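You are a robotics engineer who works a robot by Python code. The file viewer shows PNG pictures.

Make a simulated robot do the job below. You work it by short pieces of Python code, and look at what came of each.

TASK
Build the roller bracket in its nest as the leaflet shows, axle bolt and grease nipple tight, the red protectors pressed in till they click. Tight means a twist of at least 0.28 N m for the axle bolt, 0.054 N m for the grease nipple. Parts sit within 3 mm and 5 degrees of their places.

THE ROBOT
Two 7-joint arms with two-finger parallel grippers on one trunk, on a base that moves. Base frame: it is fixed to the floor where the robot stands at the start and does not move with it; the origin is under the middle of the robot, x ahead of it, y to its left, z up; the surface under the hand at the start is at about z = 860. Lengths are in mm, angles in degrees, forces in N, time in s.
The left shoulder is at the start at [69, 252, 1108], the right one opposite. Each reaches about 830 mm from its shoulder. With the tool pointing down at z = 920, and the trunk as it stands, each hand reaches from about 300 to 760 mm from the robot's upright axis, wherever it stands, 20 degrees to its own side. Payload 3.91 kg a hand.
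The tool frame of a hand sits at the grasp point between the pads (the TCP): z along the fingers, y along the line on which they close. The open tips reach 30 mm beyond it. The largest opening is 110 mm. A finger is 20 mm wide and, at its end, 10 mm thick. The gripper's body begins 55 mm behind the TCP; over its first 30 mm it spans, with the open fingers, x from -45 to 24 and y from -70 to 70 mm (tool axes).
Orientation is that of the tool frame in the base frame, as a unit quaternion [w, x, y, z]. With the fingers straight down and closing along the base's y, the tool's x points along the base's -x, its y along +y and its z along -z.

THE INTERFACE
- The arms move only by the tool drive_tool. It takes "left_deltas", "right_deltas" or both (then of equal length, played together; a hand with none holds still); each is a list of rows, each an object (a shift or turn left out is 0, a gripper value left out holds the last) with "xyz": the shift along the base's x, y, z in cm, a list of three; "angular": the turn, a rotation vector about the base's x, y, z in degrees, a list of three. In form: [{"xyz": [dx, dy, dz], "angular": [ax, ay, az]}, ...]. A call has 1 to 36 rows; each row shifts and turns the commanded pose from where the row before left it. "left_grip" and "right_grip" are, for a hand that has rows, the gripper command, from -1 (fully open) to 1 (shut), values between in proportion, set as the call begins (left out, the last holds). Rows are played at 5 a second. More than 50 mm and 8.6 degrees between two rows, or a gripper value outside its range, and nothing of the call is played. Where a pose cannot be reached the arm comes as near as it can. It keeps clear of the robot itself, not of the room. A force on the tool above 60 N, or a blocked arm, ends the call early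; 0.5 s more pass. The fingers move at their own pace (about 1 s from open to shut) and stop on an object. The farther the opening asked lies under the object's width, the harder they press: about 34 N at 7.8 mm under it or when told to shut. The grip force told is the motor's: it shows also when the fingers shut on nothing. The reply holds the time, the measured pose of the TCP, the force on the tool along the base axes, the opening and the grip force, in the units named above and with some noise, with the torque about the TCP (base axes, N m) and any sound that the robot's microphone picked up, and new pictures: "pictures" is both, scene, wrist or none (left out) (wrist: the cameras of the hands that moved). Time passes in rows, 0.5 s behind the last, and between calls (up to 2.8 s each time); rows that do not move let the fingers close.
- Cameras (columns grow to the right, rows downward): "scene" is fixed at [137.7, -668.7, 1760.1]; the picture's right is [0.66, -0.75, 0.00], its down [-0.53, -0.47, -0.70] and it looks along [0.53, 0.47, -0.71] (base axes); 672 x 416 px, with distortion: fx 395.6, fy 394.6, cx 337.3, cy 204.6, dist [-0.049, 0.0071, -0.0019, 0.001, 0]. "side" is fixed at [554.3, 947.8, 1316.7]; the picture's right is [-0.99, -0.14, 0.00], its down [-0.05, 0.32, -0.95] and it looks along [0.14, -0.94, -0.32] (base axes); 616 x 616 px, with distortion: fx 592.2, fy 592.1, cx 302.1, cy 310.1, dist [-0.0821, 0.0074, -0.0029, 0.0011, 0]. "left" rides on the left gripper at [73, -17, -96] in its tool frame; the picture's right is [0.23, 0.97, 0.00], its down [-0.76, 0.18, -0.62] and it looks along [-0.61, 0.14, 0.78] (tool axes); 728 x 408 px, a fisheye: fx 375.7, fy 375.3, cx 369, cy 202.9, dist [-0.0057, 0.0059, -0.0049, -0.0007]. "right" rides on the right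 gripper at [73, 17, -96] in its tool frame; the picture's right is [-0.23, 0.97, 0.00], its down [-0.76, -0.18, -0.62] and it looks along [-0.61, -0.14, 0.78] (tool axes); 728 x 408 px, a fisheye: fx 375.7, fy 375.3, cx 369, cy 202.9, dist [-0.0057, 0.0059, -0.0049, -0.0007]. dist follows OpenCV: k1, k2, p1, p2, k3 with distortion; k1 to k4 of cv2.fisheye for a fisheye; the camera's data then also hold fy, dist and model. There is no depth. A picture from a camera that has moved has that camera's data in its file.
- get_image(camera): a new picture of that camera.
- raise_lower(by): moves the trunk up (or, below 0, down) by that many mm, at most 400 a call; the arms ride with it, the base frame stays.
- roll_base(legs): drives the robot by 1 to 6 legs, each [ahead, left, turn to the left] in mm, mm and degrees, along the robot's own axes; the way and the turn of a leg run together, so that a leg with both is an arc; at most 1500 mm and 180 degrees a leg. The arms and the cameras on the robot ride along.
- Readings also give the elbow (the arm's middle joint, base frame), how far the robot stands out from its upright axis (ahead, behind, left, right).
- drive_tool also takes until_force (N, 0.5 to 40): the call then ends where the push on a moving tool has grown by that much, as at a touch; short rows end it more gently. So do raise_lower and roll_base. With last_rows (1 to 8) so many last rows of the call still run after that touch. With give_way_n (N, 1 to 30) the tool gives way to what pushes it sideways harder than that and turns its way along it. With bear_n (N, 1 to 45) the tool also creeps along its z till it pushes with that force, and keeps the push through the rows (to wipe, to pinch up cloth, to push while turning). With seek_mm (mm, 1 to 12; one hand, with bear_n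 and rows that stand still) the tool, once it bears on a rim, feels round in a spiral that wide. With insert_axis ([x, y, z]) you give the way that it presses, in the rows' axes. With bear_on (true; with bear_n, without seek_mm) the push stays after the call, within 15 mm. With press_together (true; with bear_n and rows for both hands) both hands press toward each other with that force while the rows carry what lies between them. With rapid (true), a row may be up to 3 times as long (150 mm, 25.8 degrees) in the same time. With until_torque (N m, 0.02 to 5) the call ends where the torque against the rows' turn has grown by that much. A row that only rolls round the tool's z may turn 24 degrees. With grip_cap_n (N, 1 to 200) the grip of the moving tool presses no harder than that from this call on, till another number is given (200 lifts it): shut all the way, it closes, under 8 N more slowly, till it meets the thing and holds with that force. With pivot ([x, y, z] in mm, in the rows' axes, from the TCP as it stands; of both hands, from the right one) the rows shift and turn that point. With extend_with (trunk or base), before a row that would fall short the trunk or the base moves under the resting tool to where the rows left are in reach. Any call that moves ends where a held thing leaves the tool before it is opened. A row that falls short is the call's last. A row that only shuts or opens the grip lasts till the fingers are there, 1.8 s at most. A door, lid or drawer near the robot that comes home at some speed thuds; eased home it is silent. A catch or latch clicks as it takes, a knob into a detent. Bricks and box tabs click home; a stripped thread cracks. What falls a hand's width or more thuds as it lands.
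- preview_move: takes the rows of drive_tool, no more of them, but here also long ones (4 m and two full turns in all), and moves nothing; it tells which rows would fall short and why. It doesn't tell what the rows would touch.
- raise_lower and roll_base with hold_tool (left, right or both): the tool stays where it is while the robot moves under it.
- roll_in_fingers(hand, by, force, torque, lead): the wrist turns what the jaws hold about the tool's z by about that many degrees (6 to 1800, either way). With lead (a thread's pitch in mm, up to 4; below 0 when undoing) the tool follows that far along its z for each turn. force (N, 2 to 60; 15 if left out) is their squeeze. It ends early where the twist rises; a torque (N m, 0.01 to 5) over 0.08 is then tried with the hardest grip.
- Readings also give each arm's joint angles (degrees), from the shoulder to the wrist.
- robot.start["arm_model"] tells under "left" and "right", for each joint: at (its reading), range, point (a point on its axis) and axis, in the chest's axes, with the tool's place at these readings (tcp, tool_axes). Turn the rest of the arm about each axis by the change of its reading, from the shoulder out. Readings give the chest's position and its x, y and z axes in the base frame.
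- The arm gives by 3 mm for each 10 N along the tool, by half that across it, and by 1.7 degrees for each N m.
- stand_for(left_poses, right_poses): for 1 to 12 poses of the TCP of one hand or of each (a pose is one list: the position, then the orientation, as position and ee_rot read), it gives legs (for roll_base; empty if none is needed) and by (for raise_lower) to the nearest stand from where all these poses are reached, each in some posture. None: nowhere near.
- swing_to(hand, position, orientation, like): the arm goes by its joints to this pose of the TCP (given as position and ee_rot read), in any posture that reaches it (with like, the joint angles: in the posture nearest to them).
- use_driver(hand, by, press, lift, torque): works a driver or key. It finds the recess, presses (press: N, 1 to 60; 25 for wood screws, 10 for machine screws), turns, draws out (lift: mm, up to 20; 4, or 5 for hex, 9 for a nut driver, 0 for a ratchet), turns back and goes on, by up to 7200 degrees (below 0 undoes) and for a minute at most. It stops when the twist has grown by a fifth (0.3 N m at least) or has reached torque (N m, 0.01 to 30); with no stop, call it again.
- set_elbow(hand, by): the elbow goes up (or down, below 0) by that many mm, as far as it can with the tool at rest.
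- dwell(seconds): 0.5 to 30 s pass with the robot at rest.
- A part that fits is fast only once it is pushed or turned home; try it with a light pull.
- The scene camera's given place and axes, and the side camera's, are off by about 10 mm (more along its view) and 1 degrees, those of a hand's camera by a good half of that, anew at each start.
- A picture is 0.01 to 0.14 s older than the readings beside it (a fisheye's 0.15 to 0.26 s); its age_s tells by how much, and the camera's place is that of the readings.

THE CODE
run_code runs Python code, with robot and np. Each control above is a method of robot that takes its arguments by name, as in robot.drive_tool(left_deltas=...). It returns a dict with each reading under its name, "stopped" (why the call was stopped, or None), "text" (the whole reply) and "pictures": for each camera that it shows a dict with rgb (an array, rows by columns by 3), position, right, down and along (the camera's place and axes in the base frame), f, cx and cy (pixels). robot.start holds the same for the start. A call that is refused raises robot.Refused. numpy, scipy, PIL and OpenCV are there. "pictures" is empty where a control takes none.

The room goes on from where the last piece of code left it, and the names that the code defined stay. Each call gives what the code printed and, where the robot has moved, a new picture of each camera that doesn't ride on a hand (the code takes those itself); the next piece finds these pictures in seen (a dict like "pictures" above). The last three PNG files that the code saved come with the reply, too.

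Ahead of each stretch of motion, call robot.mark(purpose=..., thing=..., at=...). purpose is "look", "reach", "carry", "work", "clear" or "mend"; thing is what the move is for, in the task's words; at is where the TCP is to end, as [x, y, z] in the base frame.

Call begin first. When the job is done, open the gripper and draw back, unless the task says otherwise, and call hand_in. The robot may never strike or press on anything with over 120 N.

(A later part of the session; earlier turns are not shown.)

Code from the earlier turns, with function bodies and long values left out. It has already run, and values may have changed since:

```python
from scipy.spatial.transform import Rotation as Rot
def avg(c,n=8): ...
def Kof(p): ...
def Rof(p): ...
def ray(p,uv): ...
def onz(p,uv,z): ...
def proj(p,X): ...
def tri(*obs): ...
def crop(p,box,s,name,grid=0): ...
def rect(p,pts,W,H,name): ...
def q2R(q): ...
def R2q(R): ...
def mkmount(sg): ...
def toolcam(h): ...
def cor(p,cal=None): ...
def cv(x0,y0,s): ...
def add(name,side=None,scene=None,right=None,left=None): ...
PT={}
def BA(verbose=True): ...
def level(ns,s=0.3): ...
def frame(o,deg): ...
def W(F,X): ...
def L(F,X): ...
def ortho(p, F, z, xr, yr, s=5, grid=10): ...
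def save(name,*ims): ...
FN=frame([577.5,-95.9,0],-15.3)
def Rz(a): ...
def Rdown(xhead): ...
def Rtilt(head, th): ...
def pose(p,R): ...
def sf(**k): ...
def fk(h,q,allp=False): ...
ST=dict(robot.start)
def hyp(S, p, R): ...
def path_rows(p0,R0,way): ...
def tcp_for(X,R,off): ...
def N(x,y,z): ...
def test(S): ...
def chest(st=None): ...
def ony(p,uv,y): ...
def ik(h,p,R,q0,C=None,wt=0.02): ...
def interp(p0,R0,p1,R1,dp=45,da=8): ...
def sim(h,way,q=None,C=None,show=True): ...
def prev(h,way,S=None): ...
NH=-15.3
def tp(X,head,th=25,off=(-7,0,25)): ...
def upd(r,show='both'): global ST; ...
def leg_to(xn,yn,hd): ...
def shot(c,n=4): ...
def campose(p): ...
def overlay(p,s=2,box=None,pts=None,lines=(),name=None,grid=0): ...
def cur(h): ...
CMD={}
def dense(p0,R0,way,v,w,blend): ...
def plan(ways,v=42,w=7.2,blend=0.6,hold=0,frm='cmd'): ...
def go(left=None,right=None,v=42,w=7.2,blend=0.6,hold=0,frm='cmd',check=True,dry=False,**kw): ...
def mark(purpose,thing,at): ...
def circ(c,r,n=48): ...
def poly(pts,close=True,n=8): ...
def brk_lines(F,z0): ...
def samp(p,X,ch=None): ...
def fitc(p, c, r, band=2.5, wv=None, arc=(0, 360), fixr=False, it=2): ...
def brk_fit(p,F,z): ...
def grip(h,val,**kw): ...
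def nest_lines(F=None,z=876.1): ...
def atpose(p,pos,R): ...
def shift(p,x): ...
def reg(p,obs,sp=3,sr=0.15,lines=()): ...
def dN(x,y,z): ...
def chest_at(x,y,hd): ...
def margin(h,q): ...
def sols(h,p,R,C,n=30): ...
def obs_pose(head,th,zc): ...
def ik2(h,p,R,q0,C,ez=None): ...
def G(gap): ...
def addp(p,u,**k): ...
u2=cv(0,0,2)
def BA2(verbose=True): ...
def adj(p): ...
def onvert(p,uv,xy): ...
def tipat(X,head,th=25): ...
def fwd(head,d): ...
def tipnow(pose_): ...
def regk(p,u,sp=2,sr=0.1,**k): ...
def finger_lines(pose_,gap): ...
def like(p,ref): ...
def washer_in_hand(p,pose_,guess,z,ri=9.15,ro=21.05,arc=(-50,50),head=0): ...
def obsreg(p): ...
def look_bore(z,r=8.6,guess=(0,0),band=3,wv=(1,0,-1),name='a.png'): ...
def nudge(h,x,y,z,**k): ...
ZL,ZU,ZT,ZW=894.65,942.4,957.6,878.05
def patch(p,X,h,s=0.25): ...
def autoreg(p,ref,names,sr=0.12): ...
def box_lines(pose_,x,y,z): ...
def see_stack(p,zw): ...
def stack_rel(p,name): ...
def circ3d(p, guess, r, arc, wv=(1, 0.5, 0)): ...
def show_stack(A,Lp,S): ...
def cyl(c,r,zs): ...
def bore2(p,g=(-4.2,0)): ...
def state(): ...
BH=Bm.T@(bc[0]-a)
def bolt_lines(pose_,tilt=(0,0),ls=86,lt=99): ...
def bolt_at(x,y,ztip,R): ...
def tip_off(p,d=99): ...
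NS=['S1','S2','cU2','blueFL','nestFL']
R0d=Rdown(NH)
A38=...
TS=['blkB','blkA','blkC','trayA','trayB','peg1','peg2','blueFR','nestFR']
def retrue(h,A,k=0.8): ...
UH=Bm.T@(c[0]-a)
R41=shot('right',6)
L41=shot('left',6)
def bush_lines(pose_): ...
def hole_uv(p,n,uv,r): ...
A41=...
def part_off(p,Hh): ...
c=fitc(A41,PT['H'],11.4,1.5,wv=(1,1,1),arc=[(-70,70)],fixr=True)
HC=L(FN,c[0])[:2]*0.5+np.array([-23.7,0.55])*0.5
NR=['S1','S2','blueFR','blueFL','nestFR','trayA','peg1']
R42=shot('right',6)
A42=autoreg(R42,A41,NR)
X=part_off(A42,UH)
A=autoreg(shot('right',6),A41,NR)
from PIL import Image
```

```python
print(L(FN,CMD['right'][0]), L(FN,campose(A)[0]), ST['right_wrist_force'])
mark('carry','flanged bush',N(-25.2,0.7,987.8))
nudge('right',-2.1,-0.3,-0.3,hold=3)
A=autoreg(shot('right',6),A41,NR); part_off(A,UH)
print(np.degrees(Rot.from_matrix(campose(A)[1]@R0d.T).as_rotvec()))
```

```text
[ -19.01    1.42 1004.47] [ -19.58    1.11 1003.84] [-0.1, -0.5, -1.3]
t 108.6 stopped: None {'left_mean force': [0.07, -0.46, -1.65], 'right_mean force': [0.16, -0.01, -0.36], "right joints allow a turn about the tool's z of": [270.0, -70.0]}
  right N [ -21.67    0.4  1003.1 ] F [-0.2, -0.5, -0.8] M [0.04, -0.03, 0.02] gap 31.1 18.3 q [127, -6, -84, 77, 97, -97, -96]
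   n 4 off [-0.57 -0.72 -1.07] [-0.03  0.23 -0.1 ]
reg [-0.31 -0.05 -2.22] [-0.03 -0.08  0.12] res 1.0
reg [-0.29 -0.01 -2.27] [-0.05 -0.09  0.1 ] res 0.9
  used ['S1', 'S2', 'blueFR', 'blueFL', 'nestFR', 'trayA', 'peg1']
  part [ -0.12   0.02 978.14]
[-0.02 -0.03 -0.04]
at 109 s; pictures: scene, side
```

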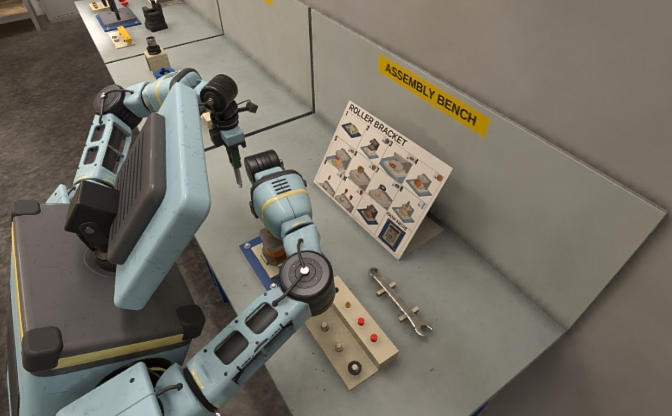

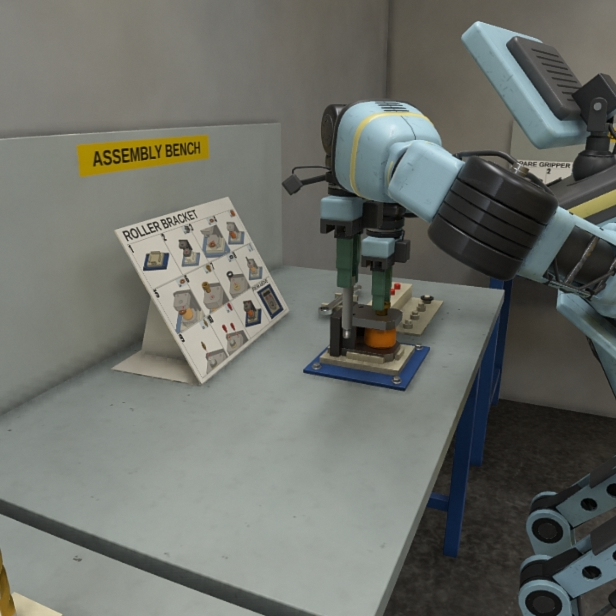

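```python
r=nudge('right',0,0,-16,v=3,hold=1,until_force=8)
print(r['text'][:600])
A=autoreg(shot('right',6),A41,NR); part_off(A,UH)
Image.fromarray(A['rgb'].astype('uint8')).resize((1456,816)).save('cur.png')
```

```text
t 110.2 stopped: None {"right joints allow a turn about the tool's z of": [270.0, -70.0]}
  right N [-21.65   1.44 988.3 ] F [-1.8, -3.4, 1.5] M [-0.05, 0.07, 0.0] gap 31.1 18.7 q [127, -6, -86, 77, 97, -95, -96]
   n 7 off [-0.54  0.32  0.13] [-0.14  0.21 -0.1 ]
time_s: 110.2
left_position: [605.8, 104.7, 1098.9]
left_ee_rot: [-0.001, 0.991, -0.134, 0.001]
left_wrist_force: [-0.4, 0.9, -1.7]
left_moment: [-0.01, 0.01, -0.01]
left_finger_gap: 18.7
left_finger_force: 33.6
left_joint angles: [155.3, 59.0, -103.2, 107.9, -67.2, 101.3, 49.2]
left_elbow: [452.1, 365.6, 1213.6]
right_position: [557.0, -88.8, 988.3]
right_ee_rot: [0.001, 0.991, -0.134, -0.002]
right_wrist_force: [-1.8, -3.4, 1.5]
right_moment: [-0.05, 0.07, 0.0]
right_finger_gap: 31.1
right_finger_force: 18.7
right_joint angles: [126.6, -6.2, -86.0, 77.4, 96.6, -94.9, -96.0]
right_elbow: [417
reg [0.2  0.31 0.34] [-0.06 -0.08  0.08] res 0.8
reg [-0.16  0.54  0.36] [-0.1  -0.14  0.12] res 1.2
  used ['S1', 'S2', 'blueFR', 'blueFL', 'nestFR', 'trayA', 'peg1']
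  part [ -0.33   0.57 964.82]
at 110 s; pictures: scene, side, cur.png
```

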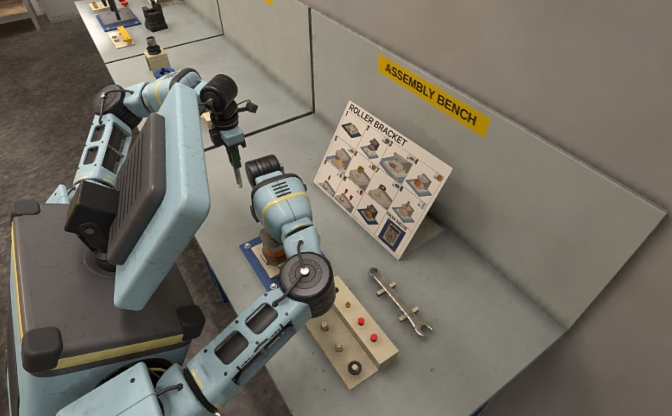

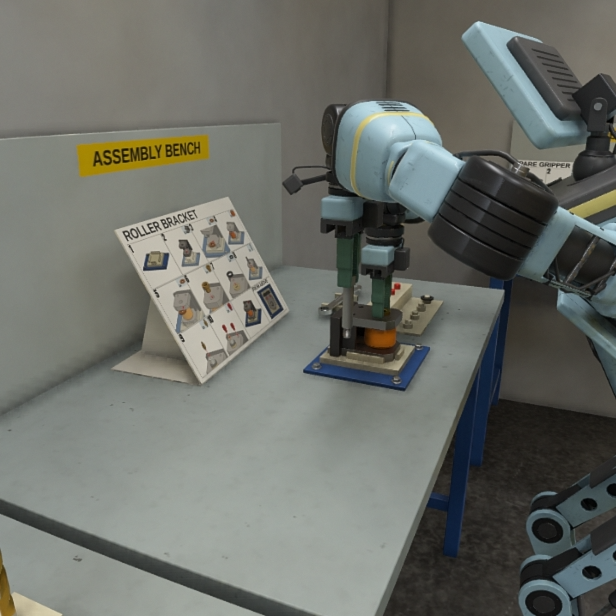

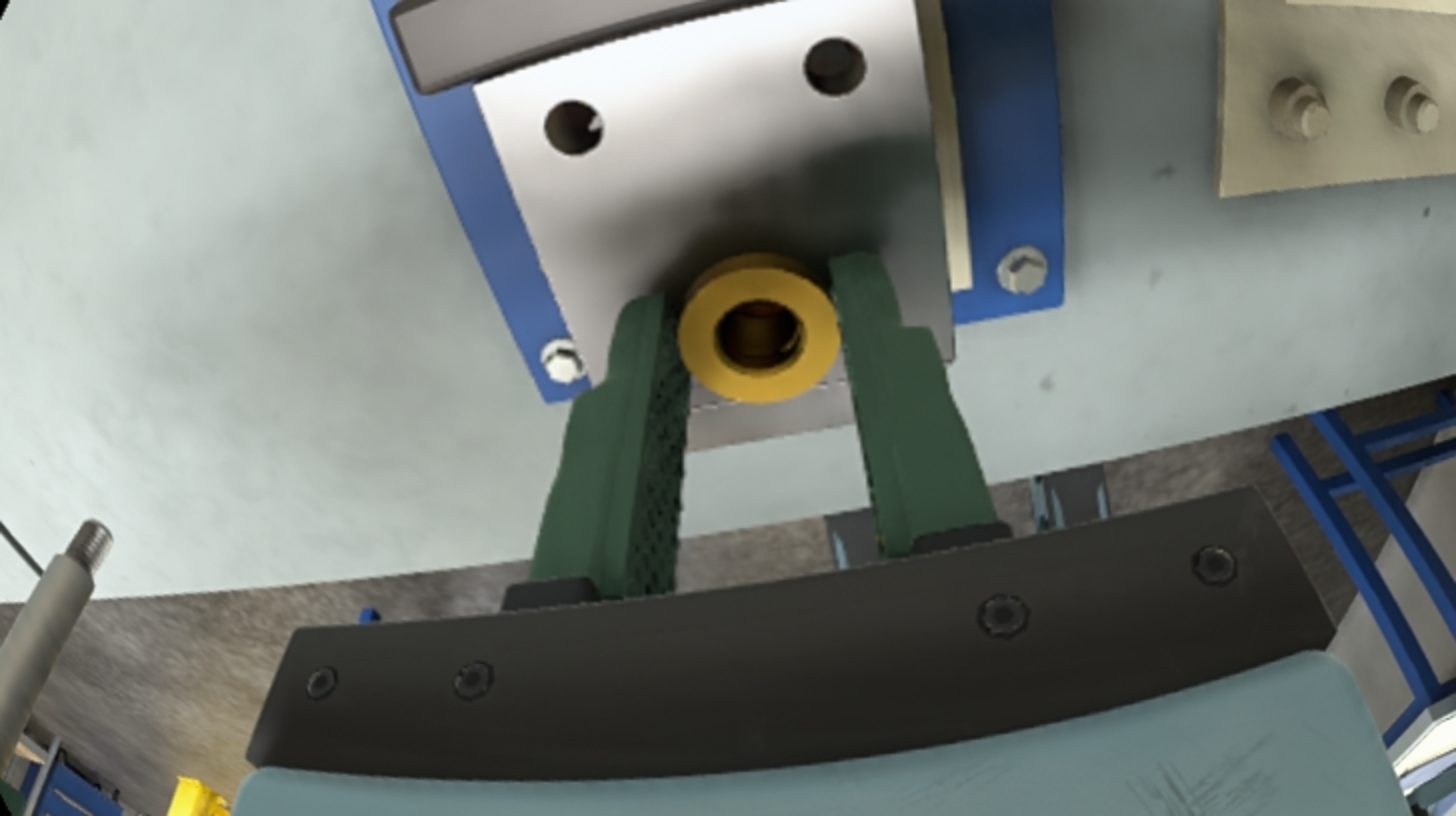

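```python
A=autoreg(shot('right',6),A41,NR); part_off(A,UH)
mark('work','flanged bush',N(-21.7,0.9,987.3))
r=nudge('right',0,-0.5,-3,v=1.5,hold=2,until_force=10)
A=autoreg(shot('right',6),A41,NR); part_off(A,UH)
print({k:np.round(L(FN,v),1) if False else v for k,v in PT.items()})
print(TS,NR,NS)
```

```text
reg [0.2  0.31 0.34] [-0.06 -0.08  0.08] res 0.8
reg [-0.14  0.49  0.46] [-0.08 -0.15  0.11] res 1.3
  used ['S1', 'S2', 'blueFR', 'blueFL', 'nestFR', 'trayA', 'peg1']
  part [ -0.3    0.57 964.93]
t 111.4 stopped: None {'left_mean force': [-0.45, 0.05, -1.7], 'right_mean force': [-1.29, 0.82, 8.86], "right joints allow a turn about the tool's z of": [270.0, -70.0]}
  right N [-21.74   1.41 988.2 ] F [-0.7, 2.3, 8.2] M [-0.11, 0.01, -0.02] gap 31.1 18.3 q [127, -6, -86, 78, 96, -95, -96]
   n 5 off [-0.64  0.8   3.03] [ 0.   0.  -0.1]
reg [0.05 0.05 0.15] [-0.06 -0.08  0.15] res 1.2
reg [-0.26 -0.02  0.5 ] [-0.05 -0.19  0.16] res 1.5
  used ['S1', 'S2', 'blueFR', 'blueFL', 'nestFR', 'trayA', 'peg1']
  part [ -0.26   0.44 964.28]
{'bF1': array([921.77, 373.91, 937.11]), 'bF2': array([846.44, 306.99, 937.02]), 'bF3': array([846.68, 306.74, 861.08]), 'bHole': array([937.76, 281.26, 938.46]), 'bLow': array([936.84, 279.55, 876.95]), 'bS1': array([923.56, 332.73, 938.47]), 'bS2': array([888.21, 300.92, 938.44]), 'blkA': array([ 550.74, -259.87,  898.62]), 'blkB': array([ 603.08, -273.92,  899.31]), 'blkC': array([ 484.69, -501.  ,  898.94]), 'blkD': array([ 537.36, -516.58,  899.08]), 'blueBL': array([692.9 , -24.58, 865.9 ]), 'blueBR': array([ 639.5 , -215.84,  865.96]), 'blueFL': array([510.28,  26.12, 865.88]), 'blueFR': array([ 458.01, -166.07,  865.88]), 'bolt': array([ 564.9 , -300.32,  963.63]), 'bush': array([ 465.89, -398.16,  895.35]), 'nestBL': array([666.46, -55.95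, 879.  ]), 'nestBR': array([ 633.12, -175.4 ,  878.98]), 'nestFL': array([521.93, -16.24, 878.69]), 'nestFR': array([ 489.2 , -135.5 ,  878.62]), 'nip': array([ 550.67, -353.28,  915.34]), 'peg1': array([ 499.12, -276.84,  881.74]), 'peg2': array([ 482.56, -337.83,  881.49]), 'peg4': array([ 448.74, -459.57,  881.3 ]), 'red1': array([ 536.38, -406.24,  909.3 ]), 'red2': array([ 523.17, -454.87,  909.25]), 'roller': array([ 732.26, -581.42,  897.4 ]), 'trayA': array([ 473.26, -238.74,  864.47]), 'trayB': array([ 407.17, -479.74,  864.7 ]), 'H': array([554.79, -89.19, 957.67]), 'Low': array([554.83, -88.97, 895.16]), 'S1': array([ 595.02, -124.75,  957.83]), 'S2': array([607.88, -78.5 , 957.98]), 'cU1': array([ 516.44, -105.58,  957.25]), 'cU2': array([ 525.08, -122.14,  957.87])}
['blkB', 'blkA', 'blkC', 'trayA', 'trayB', 'peg1', 'peg2', 'blueFR', 'nestFR'] ['S1', 'S2', 'blueFR', 'blueFL', 'nestFR', 'trayA', 'peg1'] ['S1', 'S2', 'cU2', 'blueFL', 'nestFL']
at 111 s; pictures: scene, side
```

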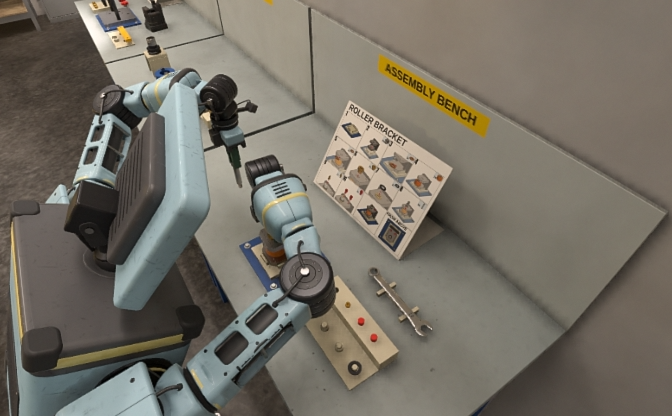

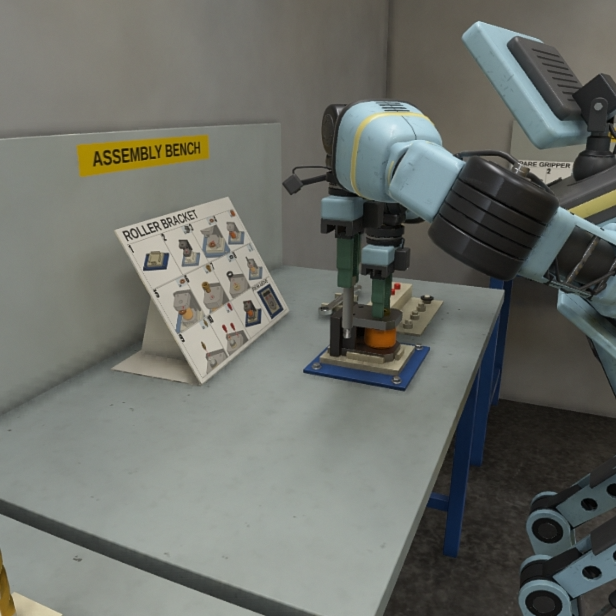

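```python
mark('clear','flanged bush',N(-21.7,0.9,1003))
p0=CMD['right'][0]
go(right=[(p0+dN(0,0,2.5),R0d)],v=2,blend=0,hold=0,right_grip=G(46))
WT=N(-27.6+1.3,-385.5,904.8)
mark('reach','washer',WT)
go(right=[(N(-21.5,0.5,1012),R0d),(N(-24,-120,1012),R0d),(WT+dN(0,10,45),R0d),(WT+dN(0,0,12),R0d)],hold=3)
A=autoreg(shot('right',6),A38,TS)
c,r_,e,n=fitc(A,N(-27.6,-385.5,878.3),16.1,2.5,wv=[1,1,1],arc=(100,260),fixr=True); print(L(FN,c),r_,e,n)
a,Bm=campose(A); print('tcp',L(FN,a),'washer in tool',Bm.T@(c-a))
overlay(A,2,lines=[circ(c,16.1)],pts=TS,name='cur.png');
```

```text
t 112.1 stopped: None {"right joints allow a turn about the tool's z of": [270.0, -70.0]}
  right N [-21.48   1.59 988.2 ] F [0.6, 1.4, 2.6] M [-0.01, 0.0, -0.01] gap 45.9 0.1 q [127, -6, -86, 78, 96, -95, -96]
   n 2 off [-0.37  0.97  0.53] [ 0.   0.  -0.1]
t 115.4 stopped: None {'left_mean force': [0.12, -0.19, -1.61], 'right_mean force': [0.02, -0.23, 0.29], "right joints allow a turn about the tool's z of": [290.0, -50.0]}
  right N [ -26.12 -385.45  914.9 ] F [0.8, 0.5, -0.2] M [0.01, -0.02, 0.02] gap 46.2 0.0 q [116, 59, -86, 118, 89, -92, -121]
   n 16 off [ 0.18  0.05 -1.9 ] [ 0.   0.  -0.1]
reg [ 0.04 -0.55 -0.97] [0.14 0.01 0.06] res 1.2
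reg [ 0.01 -0.56 -0.89] [0.13 0.01 0.05] res 1.1
  used ['blkC', 'trayA', 'peg1', 'peg2', 'blueFR', 'nestFR']
[ -28.07 -384.25  878.3 ] 16.1 0.09 40
tcp [ -25.12 -385.97  914.56] washer in tool [-2.95 -1.61 36.27]
at 115 s; pictures: scene, side, cur.png
```

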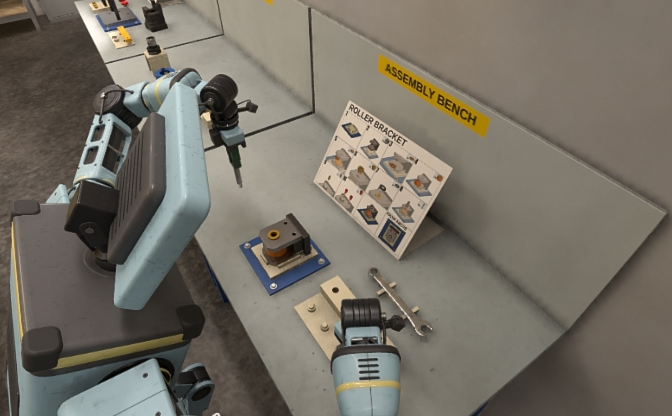

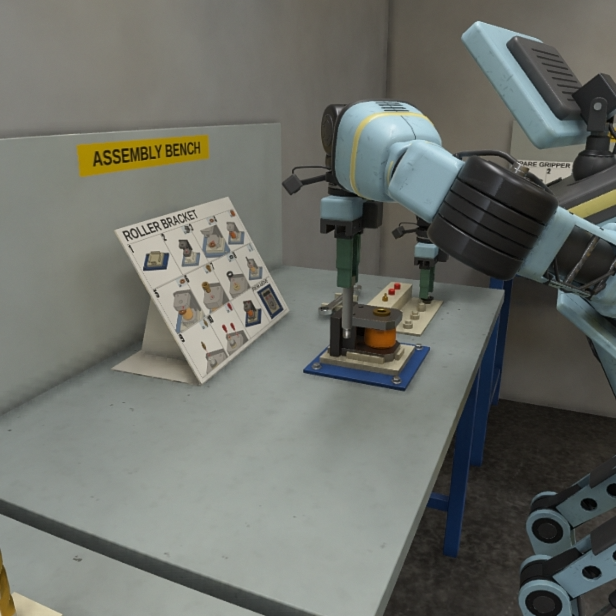

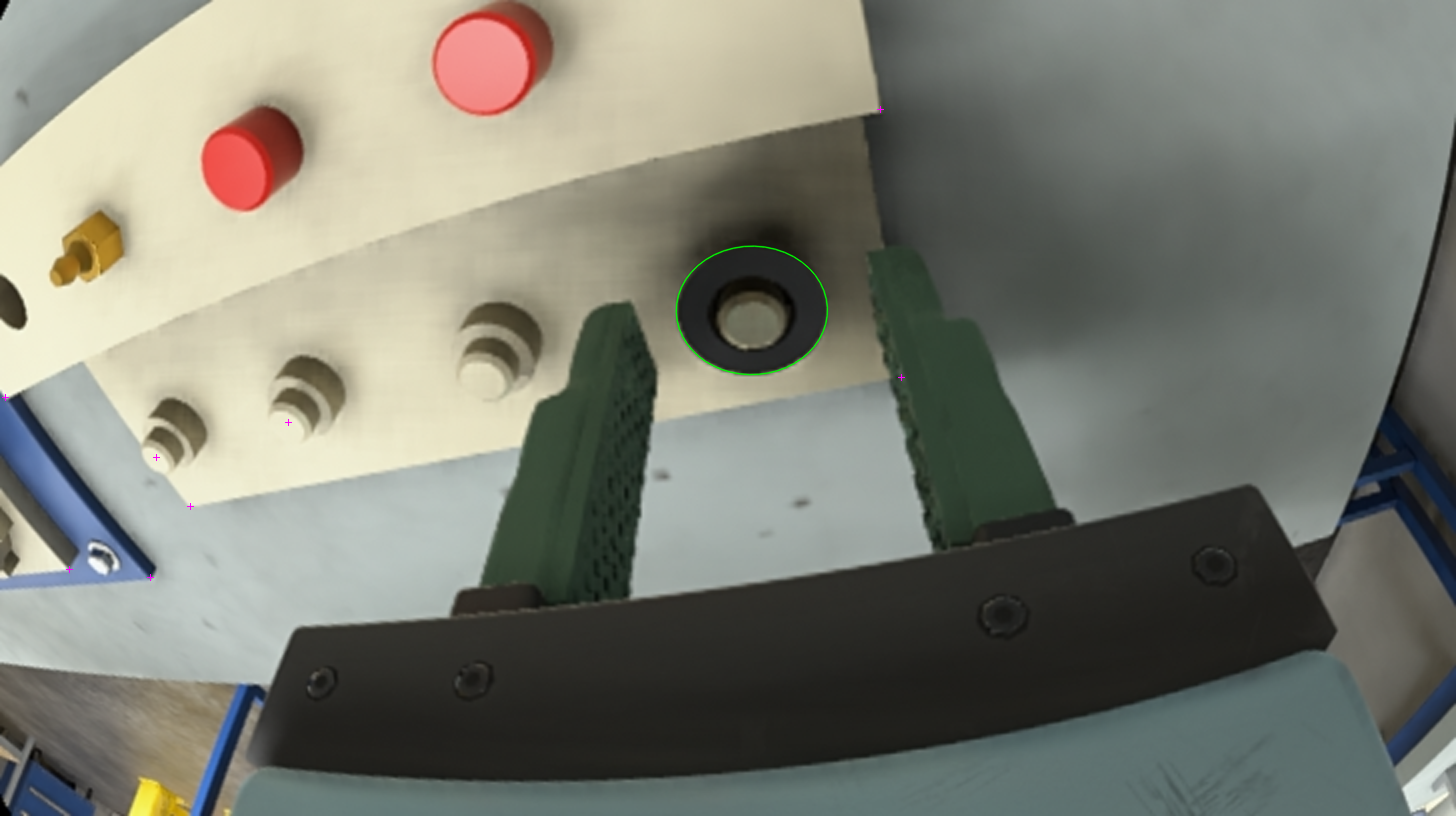

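```python
A50=A
go(right=[(N(-27.3,-384.2,904.7),R0d)],v=4,blend=0,hold=3)
A=autoreg(shot('right',6),A38,TS)
c,r_,e,n=fitc(A,N(-28,-384.3,878.3),16.1,2.5,wv=[1,1,1],arc=(100,260),fixr=True); print(L(FN,c),r_,e,n)
a,Bm=campose(A); print('tcp',L(FN,a),'washer in tool',Bm.T@(c-a))
overlay(A,2,lines=[circ(c,16.1)],pts=TS,name='cur.png');
```

```text
t 116.9 stopped: None {'left_mean force': [0.18, 0.02, -1.67], 'right_mean force': [0.21, -0.21, -0.02], "right joints allow a turn about the tool's z of": [290.0, -50.0]}
  right N [ -27.72 -384.13  904.3 ] F [0.3, -0.2, 0.4] M [0.0, -0.01, 0.02] gap 46.2 0.1 q [115, 58, -87, 118, 88, -91, -121]
   n 7 off [-0.42  0.07 -0.4 ] [ 0.   0.  -0.1]
reg [ 1.24 -1.07 -2.17] [0.13 0.01 0.02] res 1.2
reg [ 1.18 -1.16 -2.31] [0.15 0.01 0.01] res 1.3
  used ['blkC', 'trayA', 'peg1', 'peg2', 'blueFR', 'nestFR']
[ -28.12 -384.39  878.3 ] 16.1 0.09 40
tcp [ -26.2  -383.95  902.95] washer in tool [-1.91  0.5  24.65]
at 117 s; pictures: scene, side, cur.png
```

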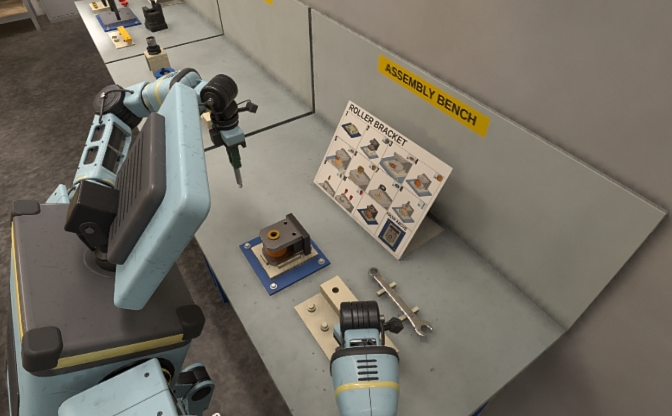

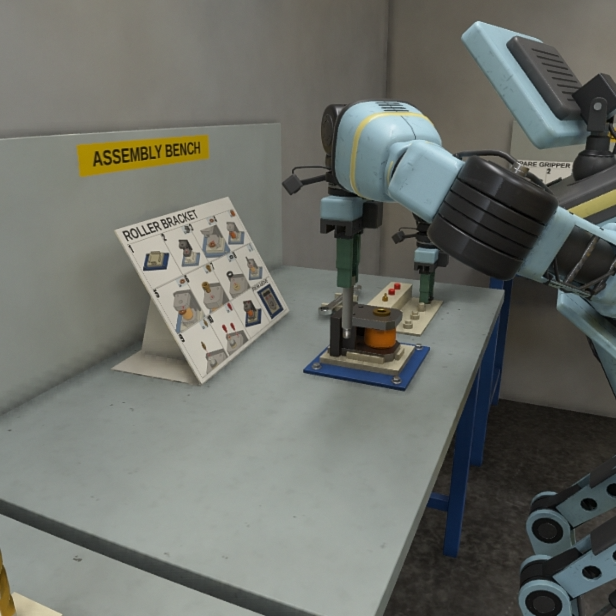

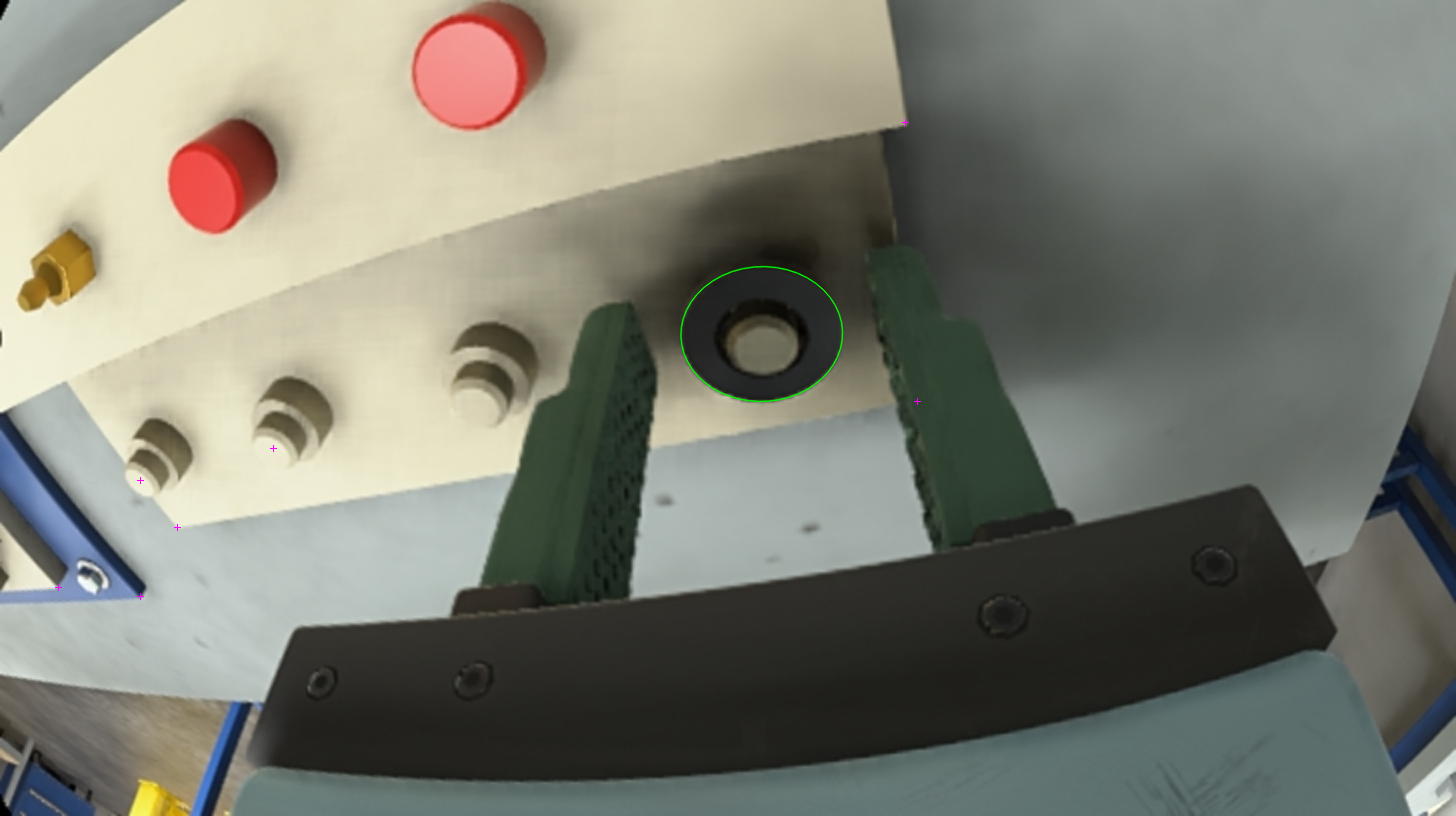

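```python
A51=A
nudge('right',0,-0.2,1.4,hold=1)
grip('right',1)
A=autoreg(shot('right',6),A38,TS)
c,r_,e,n=fitc(A,N(-28,-384.3,878.3),16.1,2.5,wv=[1,1,1],arc=(125,235),fixr=True); print(L(FN,c),r_,e,n)
a,Bm=campose(A); print('tcp',L(FN,a),'washer in tool',Bm.T@(c-a))
overlay(A,4,box=(280,90,480,240),lines=[circ(c,16.1)],name='cur.png');
```

```text
t 117.5 stopped: None {"right joints allow a turn about the tool's z of": [290.0, -50.0]}
  right N [ -27.28 -385.36  905.1 ] F [-0.6, -0.1, 0.6] M [0.02, 0.03, -0.02] gap 46.2 0.0 q [115, 59, -87, 118, 88, -91, -121]
   n 2 off [ 0.02 -0.96 -1.  ] [ 0.   0.  -0.1]
t 118.7 stopped: None {'left_mean force': [-0.05, -0.19, -1.4], 'right_mean force': [0.08, -0.13, -0.04], "right joints allow a turn about the tool's z of": [290.0, -50.0]}
  right N [ -27.12 -385.21  905.2 ] F [0.3, -0.7, 0.5] M [0.0, -0.02, 0.0] gap 31.3 19.3 q [115, 59, -87, 118, 88, -91, -121]
reg [ 1.64 -0.95 -2.38] [0.14 0.01 0.04] res 1.6
reg [ 1.6  -0.95 -2.34] [0.12 0.01 0.02] res 1.2
  used ['blkC', 'trayA', 'peg1', 'peg2', 'blueFR', 'nestFR']
[ -28.   -384.89  878.3 ] 16.1 0.06 28
tcp [ -26.57 -384.79  904.38] washer in tool [-1.44  0.18 26.07]
at 119 s; pictures: scene, side, cur.png
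```

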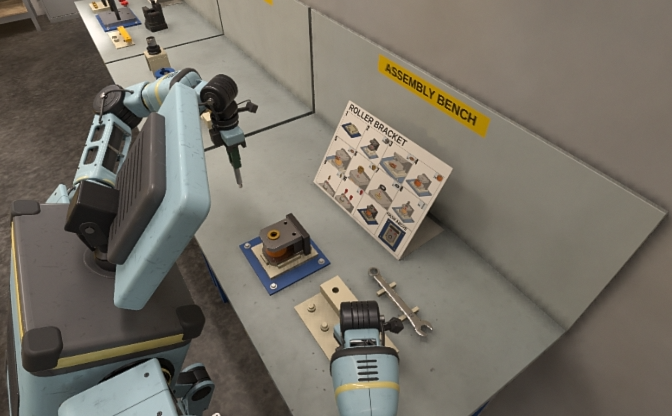

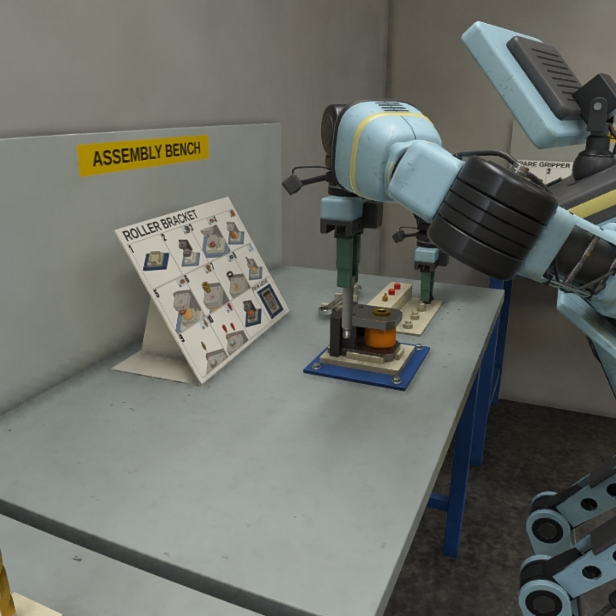

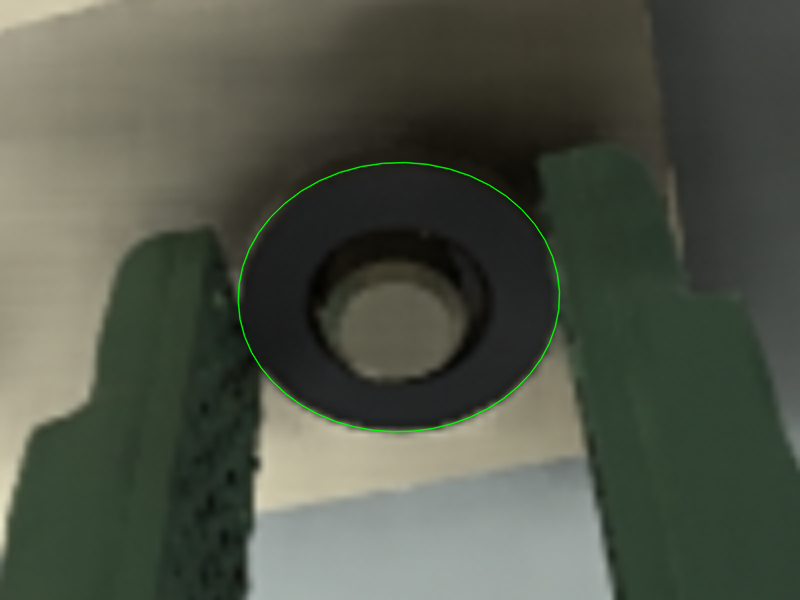

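```python
KH=Bm.T@(c-a)
mark('carry','washer',N(-21.8,0.8,994.2))
p0=CMD['right'][0]
go(right=[(p0+dN(0,0,12),R0d),(p0+dN(0,5,60),R0d),(N(-24,-130,1020),R0d),(N(-21.9,-8,1018),R0d),(N(-21.9,0.8,1008),R0d),(N(-21.9,0.8,1000.5),R0d)],hold=4,v=38)
A=autoreg(shot('right',6),A41,NR); part_off(A,KH)
a,Bm=campose(A)
overlay(A,4,box=(280,70,480,240),lines=[circ(a+Bm@KH,16.1),circ(N(HC[0],HC[1],964.1),16.1)],name='cur.png');
```

```text
t 122.4 stopped: None {'left_mean force': [-0.28, 0.02, -1.53], 'right_mean force': [-0.4, -0.19, -0.3], "right joints allow a turn about the tool's z of": [270.0, -70.0]}
  right N [ -21.3     0.91 1002.  ] F [-0.5, 0.4, -0.2] M [0.0, 0.0, 0.01] gap 31.3 19.2 q [128, -6, -85, 77, 98, -96, -96]
   n 18 off [0.6  0.11 1.5 ] [ 0.   0.  -0.1]
reg [-0.74  0.35 -0.84] [-0.02 -0.1   0.14] res 1.2
reg [-0.67  0.32 -0.93] [-0.01 -0.08  0.14] res 1.2
  used ['S1', 'S2', 'blueFR', 'blueFL', 'nestFR', 'trayA']
  part [  0.64  -0.59 974.97]
at 122 s; pictures: scene, side, cur.png
```

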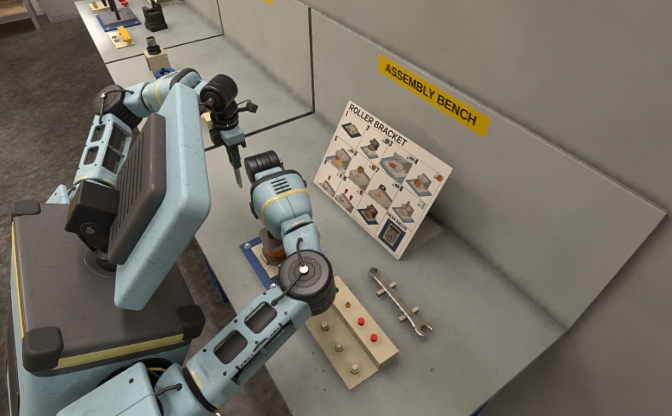

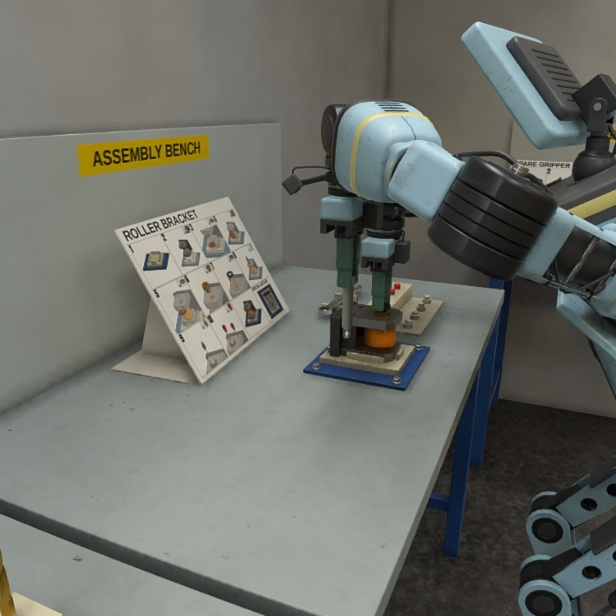

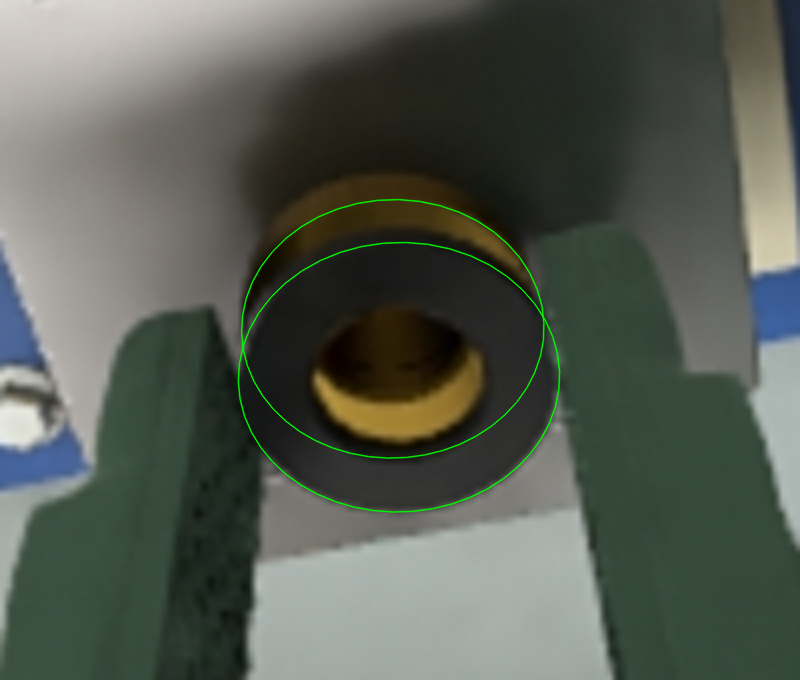

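```python
nudge('right',-0.6,0.5,-7.5,v=2.5,hold=2,until_force=5)
A=autoreg(shot('right',6),A41,NR); part_off(A,KH)
a,Bm=campose(A)
overlay(A,4,box=(280,70,480,240),lines=[circ(a+Bm@KH,16.1)],name='cur.png');
```

```text
t 124.3 stopped: stopped in row 6 (right hand): the force on the tool changed by as much as was asked; the commanded pose now lies on the row's line, as far along as the tool got {'left_mean force': [-0.13, 0.26, -1.58], 'right_mean force': [0.45, -1.19, 3.4], "right joints allow a turn about the tool's z of": [270.0, -70.0], 'stopped in row 6 (right hand)': "the force on the tool changed by as much as was asked; the commanded pose now lies on the row's line, as far along as the tool got"}
  right N [-22.83   2.36 994.5 ] F [0.4, 0.2, 1.5] M [-0.04, -0.01, 0.01] gap 31.3 19.9 q [127, -6, -86, 78, 97, -95, -96]
   n 6 off [-0.33  1.06  1.5 ] [ 0.   0.  -0.1]
reg [-0.86 -0.58 -1.83] [-0.04 -0.04  0.13] res 1.1
reg [-0.95 -0.27 -1.92] [-0.09 -0.05  0.15] res 1.2
  used ['S1', 'S2', 'blueFR', 'blueFL', 'nestFR', 'trayA']
  part [ -0.78   1.12 968.03]
at 124 s; pictures: scene, side, cur.png
```

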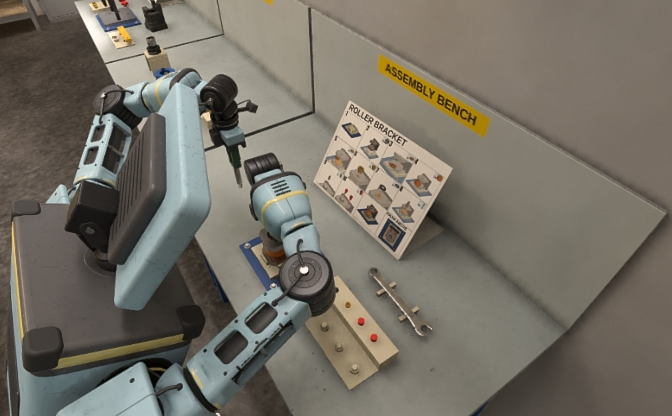

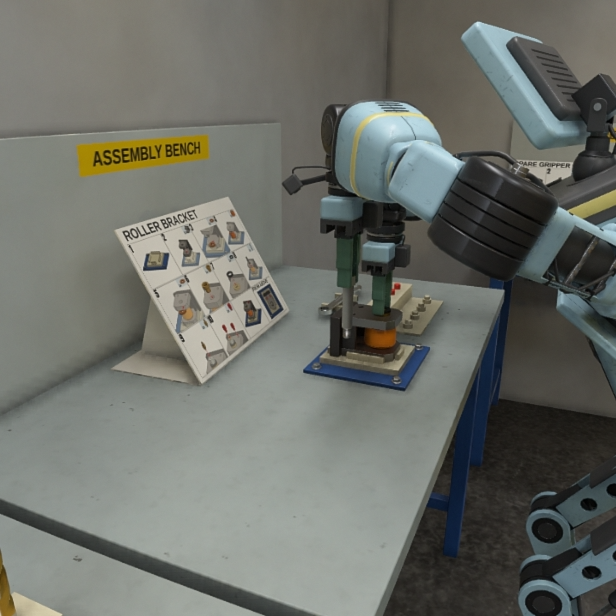

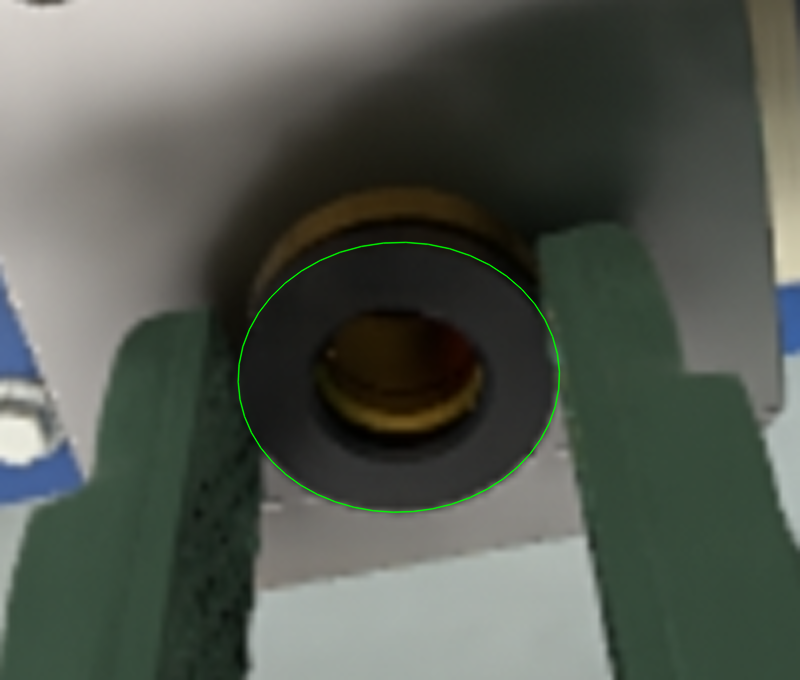

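```python
import os; print(sorted(os.listdir('.')))
mark('clear','washer',N(-22.5,1.5,1012))
grip('right',G(42))
p0,_=cur('right')
RN=Rdown(NH+30)
nipN=L(FN,PT['nip'])
rw=[(p0+dN(0,0,14),R0d),(N(-15,-60,1020),R0d),(N(nipN[0]-5,nipN[1]+30,990),RN),(N(nipN[0],nipN[1],960),RN),(N(nipN[0],nipN[1],946),RN)]
lw=[(N(-24,197,1100),R0d),bolt_at(0,12,984,R0d),bolt_at(0,0,980,R0d),bolt_at(0,0,974.5,R0d)]
rows=plan({'left':lw,'right':rw},36,7.2,0.6,0)
pl=CMD['left'][0].copy(); pr=p0.copy()
for a_,b_ in zip(rows['left_deltas'],rows['right_deltas']):
    pl=pl+np.array(a_['xyz'])*10; pr=pr+np.array(b_['xyz'])*10; print(L(FN,pl),L(FN,pr))
go(left=lw,right=rw,v=36,dry=True)
```

```text
['.link', '.mark', '.new', '.shown', 'a.png', 'b.png', 'c.png', 'cur.png', 'left0.png', 'now.json', 'pics', 'printed.txt', 'right0.png', 'scene0.png', 'side0.png']
t 124.8 stopped: None {'left_mean force': [0.08, 0.24, -1.59], 'right_mean force': [-0.06, -0.09, 0.15], "right joints allow a turn about the tool's z of": [270.0, -70.0]}
  right N [-22.74   2.39 994.4 ] F [-0.1, 0.6, 0.3] M [0.01, 0.02, 0.01] gap 42.3 0.2 q [127, -6, -86, 78, 97, -95, -96]
[ -23.99  197.92 1099.99] [-22.58   1.16 998.1 ]
[ -23.9   186.17 1099.95] [ -20.65  -14.47 1009.5 ]
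[ -23.71  163.21 1099.86] [ -15.96  -47.78 1016.67]
[ -23.48  136.64 1099.74] [  -7.86  -82.14 1015.65]
[ -23.25  110.   1099.63] [   2.63 -116.01 1009.84]
[ -23.02   84.09 1099.52] [  13.28 -149.85 1003.7 ]
[ -22.79   57.45 1099.41] [  23.93 -183.69  997.56]
[ -22.58   31.18 1098.63] [  33.8  -216.49  989.11]
[ -22.44   10.4  1095.06] [  39.98 -243.36  969.51]
[ -22.4     1.61 1090.95] [  41.9 -254.5  950.2]
[ -22.4     0.57 1089.72] [  42.04 -255.33  946.  ]
11 rows: every row is in reach
at 125 s; pictures: scene, side
```

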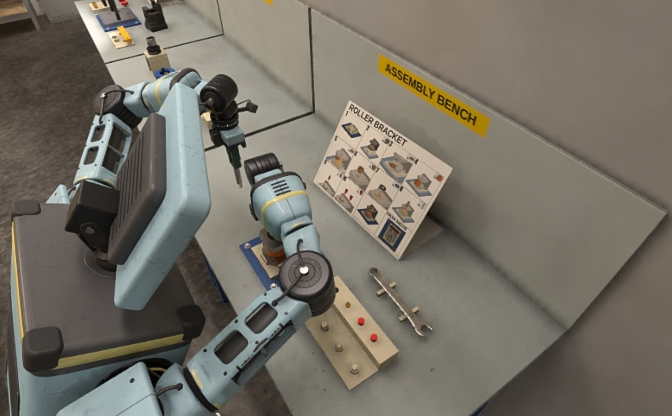

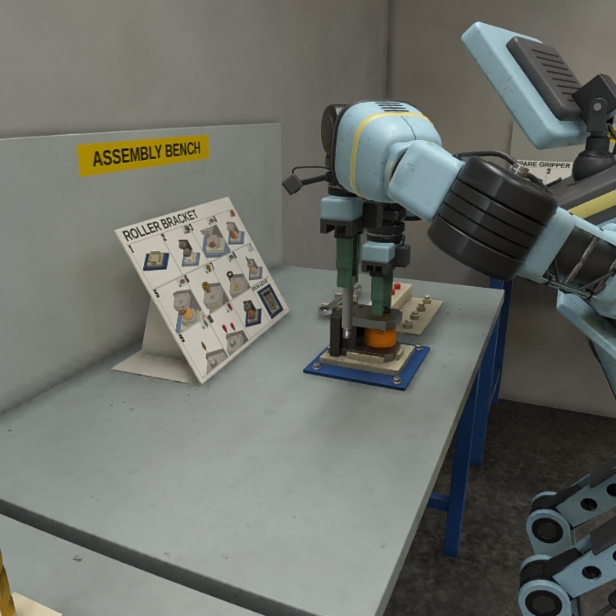

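```python
rw=[(p0+dN(0,0,12),R0d),(p0+dN(0,0,30),R0d),(N(-15,-70,1026),R0d),(N(nipN[0]-5,nipN[1]+30,990),RN),(N(nipN[0],nipN[1],962),RN),(N(nipN[0],nipN[1],946),RN)]
lw=[(N(-24,199,1100),R0d),(N(-24,194,1100),R0d),bolt_at(0,12,985,R0d),bolt_at(0,0,981,R0d),bolt_at(0,0,974.5,R0d)]
rows=plan({'left':lw,'right':rw},34,7.2,0.6,0)
pl=CMD['left'][0].copy(); pr=p0.copy(); dm=1e9
for a_,b_ in zip(rows['left_deltas'],rows['right_deltas']):
    pl=pl+np.array(a_['xyz'])*10; pr=pr+np.array(b_['xyz'])*10; print(L(FN,pl),L(FN,pr)); dm=min(dm,np.linalg.norm((pl-pr)[:2]))
print(dm)
if dm>165:
    mark('carry','axle bolt',lw[-1][0])
    go(left=lw,right=rw,v=34,hold=4)
    B=autoreg(shot('left',6),A41,NR); tip_off(B)
    a,Bm=campose(B); print(FN[1].T@np.degrees(Rot.from_matrix(Bm@R0d.T).as_rotvec()))
    overlay(B,4,box=(240,40,500,260),pts=NR,lines=[circ(a+Bm@(BH+[-0.3,0.2,99]),6),circ(N(HC[0],HC[1],968),16.1)],name='a.png')
    A=shot('right',6); overlay(A,2,pts=TS+['nip','red1','red2'],name='b.png')
```

```text
[ -23.99  198.31 1100.  ] [-22.73   2.36 998.84]
[ -23.93  188.3  1100.01] [ -22.09   -3.66 1016.07]
[ -23.77  168.54 1100.03] [ -19.33  -29.46 1024.95]
[ -23.57  144.92 1100.06] [ -14.84  -62.81 1024.8 ]
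[ -23.35  120.44 1100.09] [  -6.52  -95.04 1020.09]
[ -23.14   96.64 1100.12] [   4.16 -127.18 1012.75]
[ -22.93   72.84 1100.15] [  14.71 -158.67 1005.45]
[ -22.72   48.37 1100.16] [  25.25 -190.15  998.15]
[ -22.53   25.31 1099.06] [  34.75 -220.53  988.28]
[ -22.43    8.14 1095.07] [  40.26 -244.88  968.99]
[ -22.4     1.26 1090.88] [  41.95 -254.78  950.02]
[ -22.4     0.57 1089.72] [  42.04 -255.33  946.  ]
191.96264533916283
t 128.1 stopped: None {'left_mean force': [0.15, -0.13, -1.6], 'right_mean force': [-0.04, -0.06, 0.12], "left joints allow a turn about the tool's z of": [250.0, -110.0], "right joints allow a turn about the tool's z of": [310.0, -20.0]}
  left N [ -24.14    2.21 1090.2 ] F [0.4, -0.2, -1.4] M [0.03, 0.01, 0.02] gap 18.7 34.0 q [152, 31, -100, 104, -62, 90, 71]
  right N [  40.7  -253.75  943.7 ] F [0.4, -0.2, -0.7] M [-0.03, 0.01, -0.01] gap 42.3 0.0 q [120, 33, -86, 99, 91, -94, -144]
   n 16 off [-1.74  1.64  0.48] [ 0.13 -0.1   0.01]
   n 16 off [-1.34  1.58 -2.3 ] [-0.17 -0.19  0.  ]
reg [ 1.62  0.46 -2.37] [ 0.03 -0.02  0.12] res 1.2
reg [ 1.53  0.4  -2.49] [ 0.04 -0.02  0.14] res 1.5
  used ['blueFR', 'blueFL', 'nestFR', 'trayA']
  bolt tip [ -0.14   0.03 973.6 ]
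[ 0.02 -0.3   0.05]
at 128 s; pictures: scene, side, a.png, b.png
```

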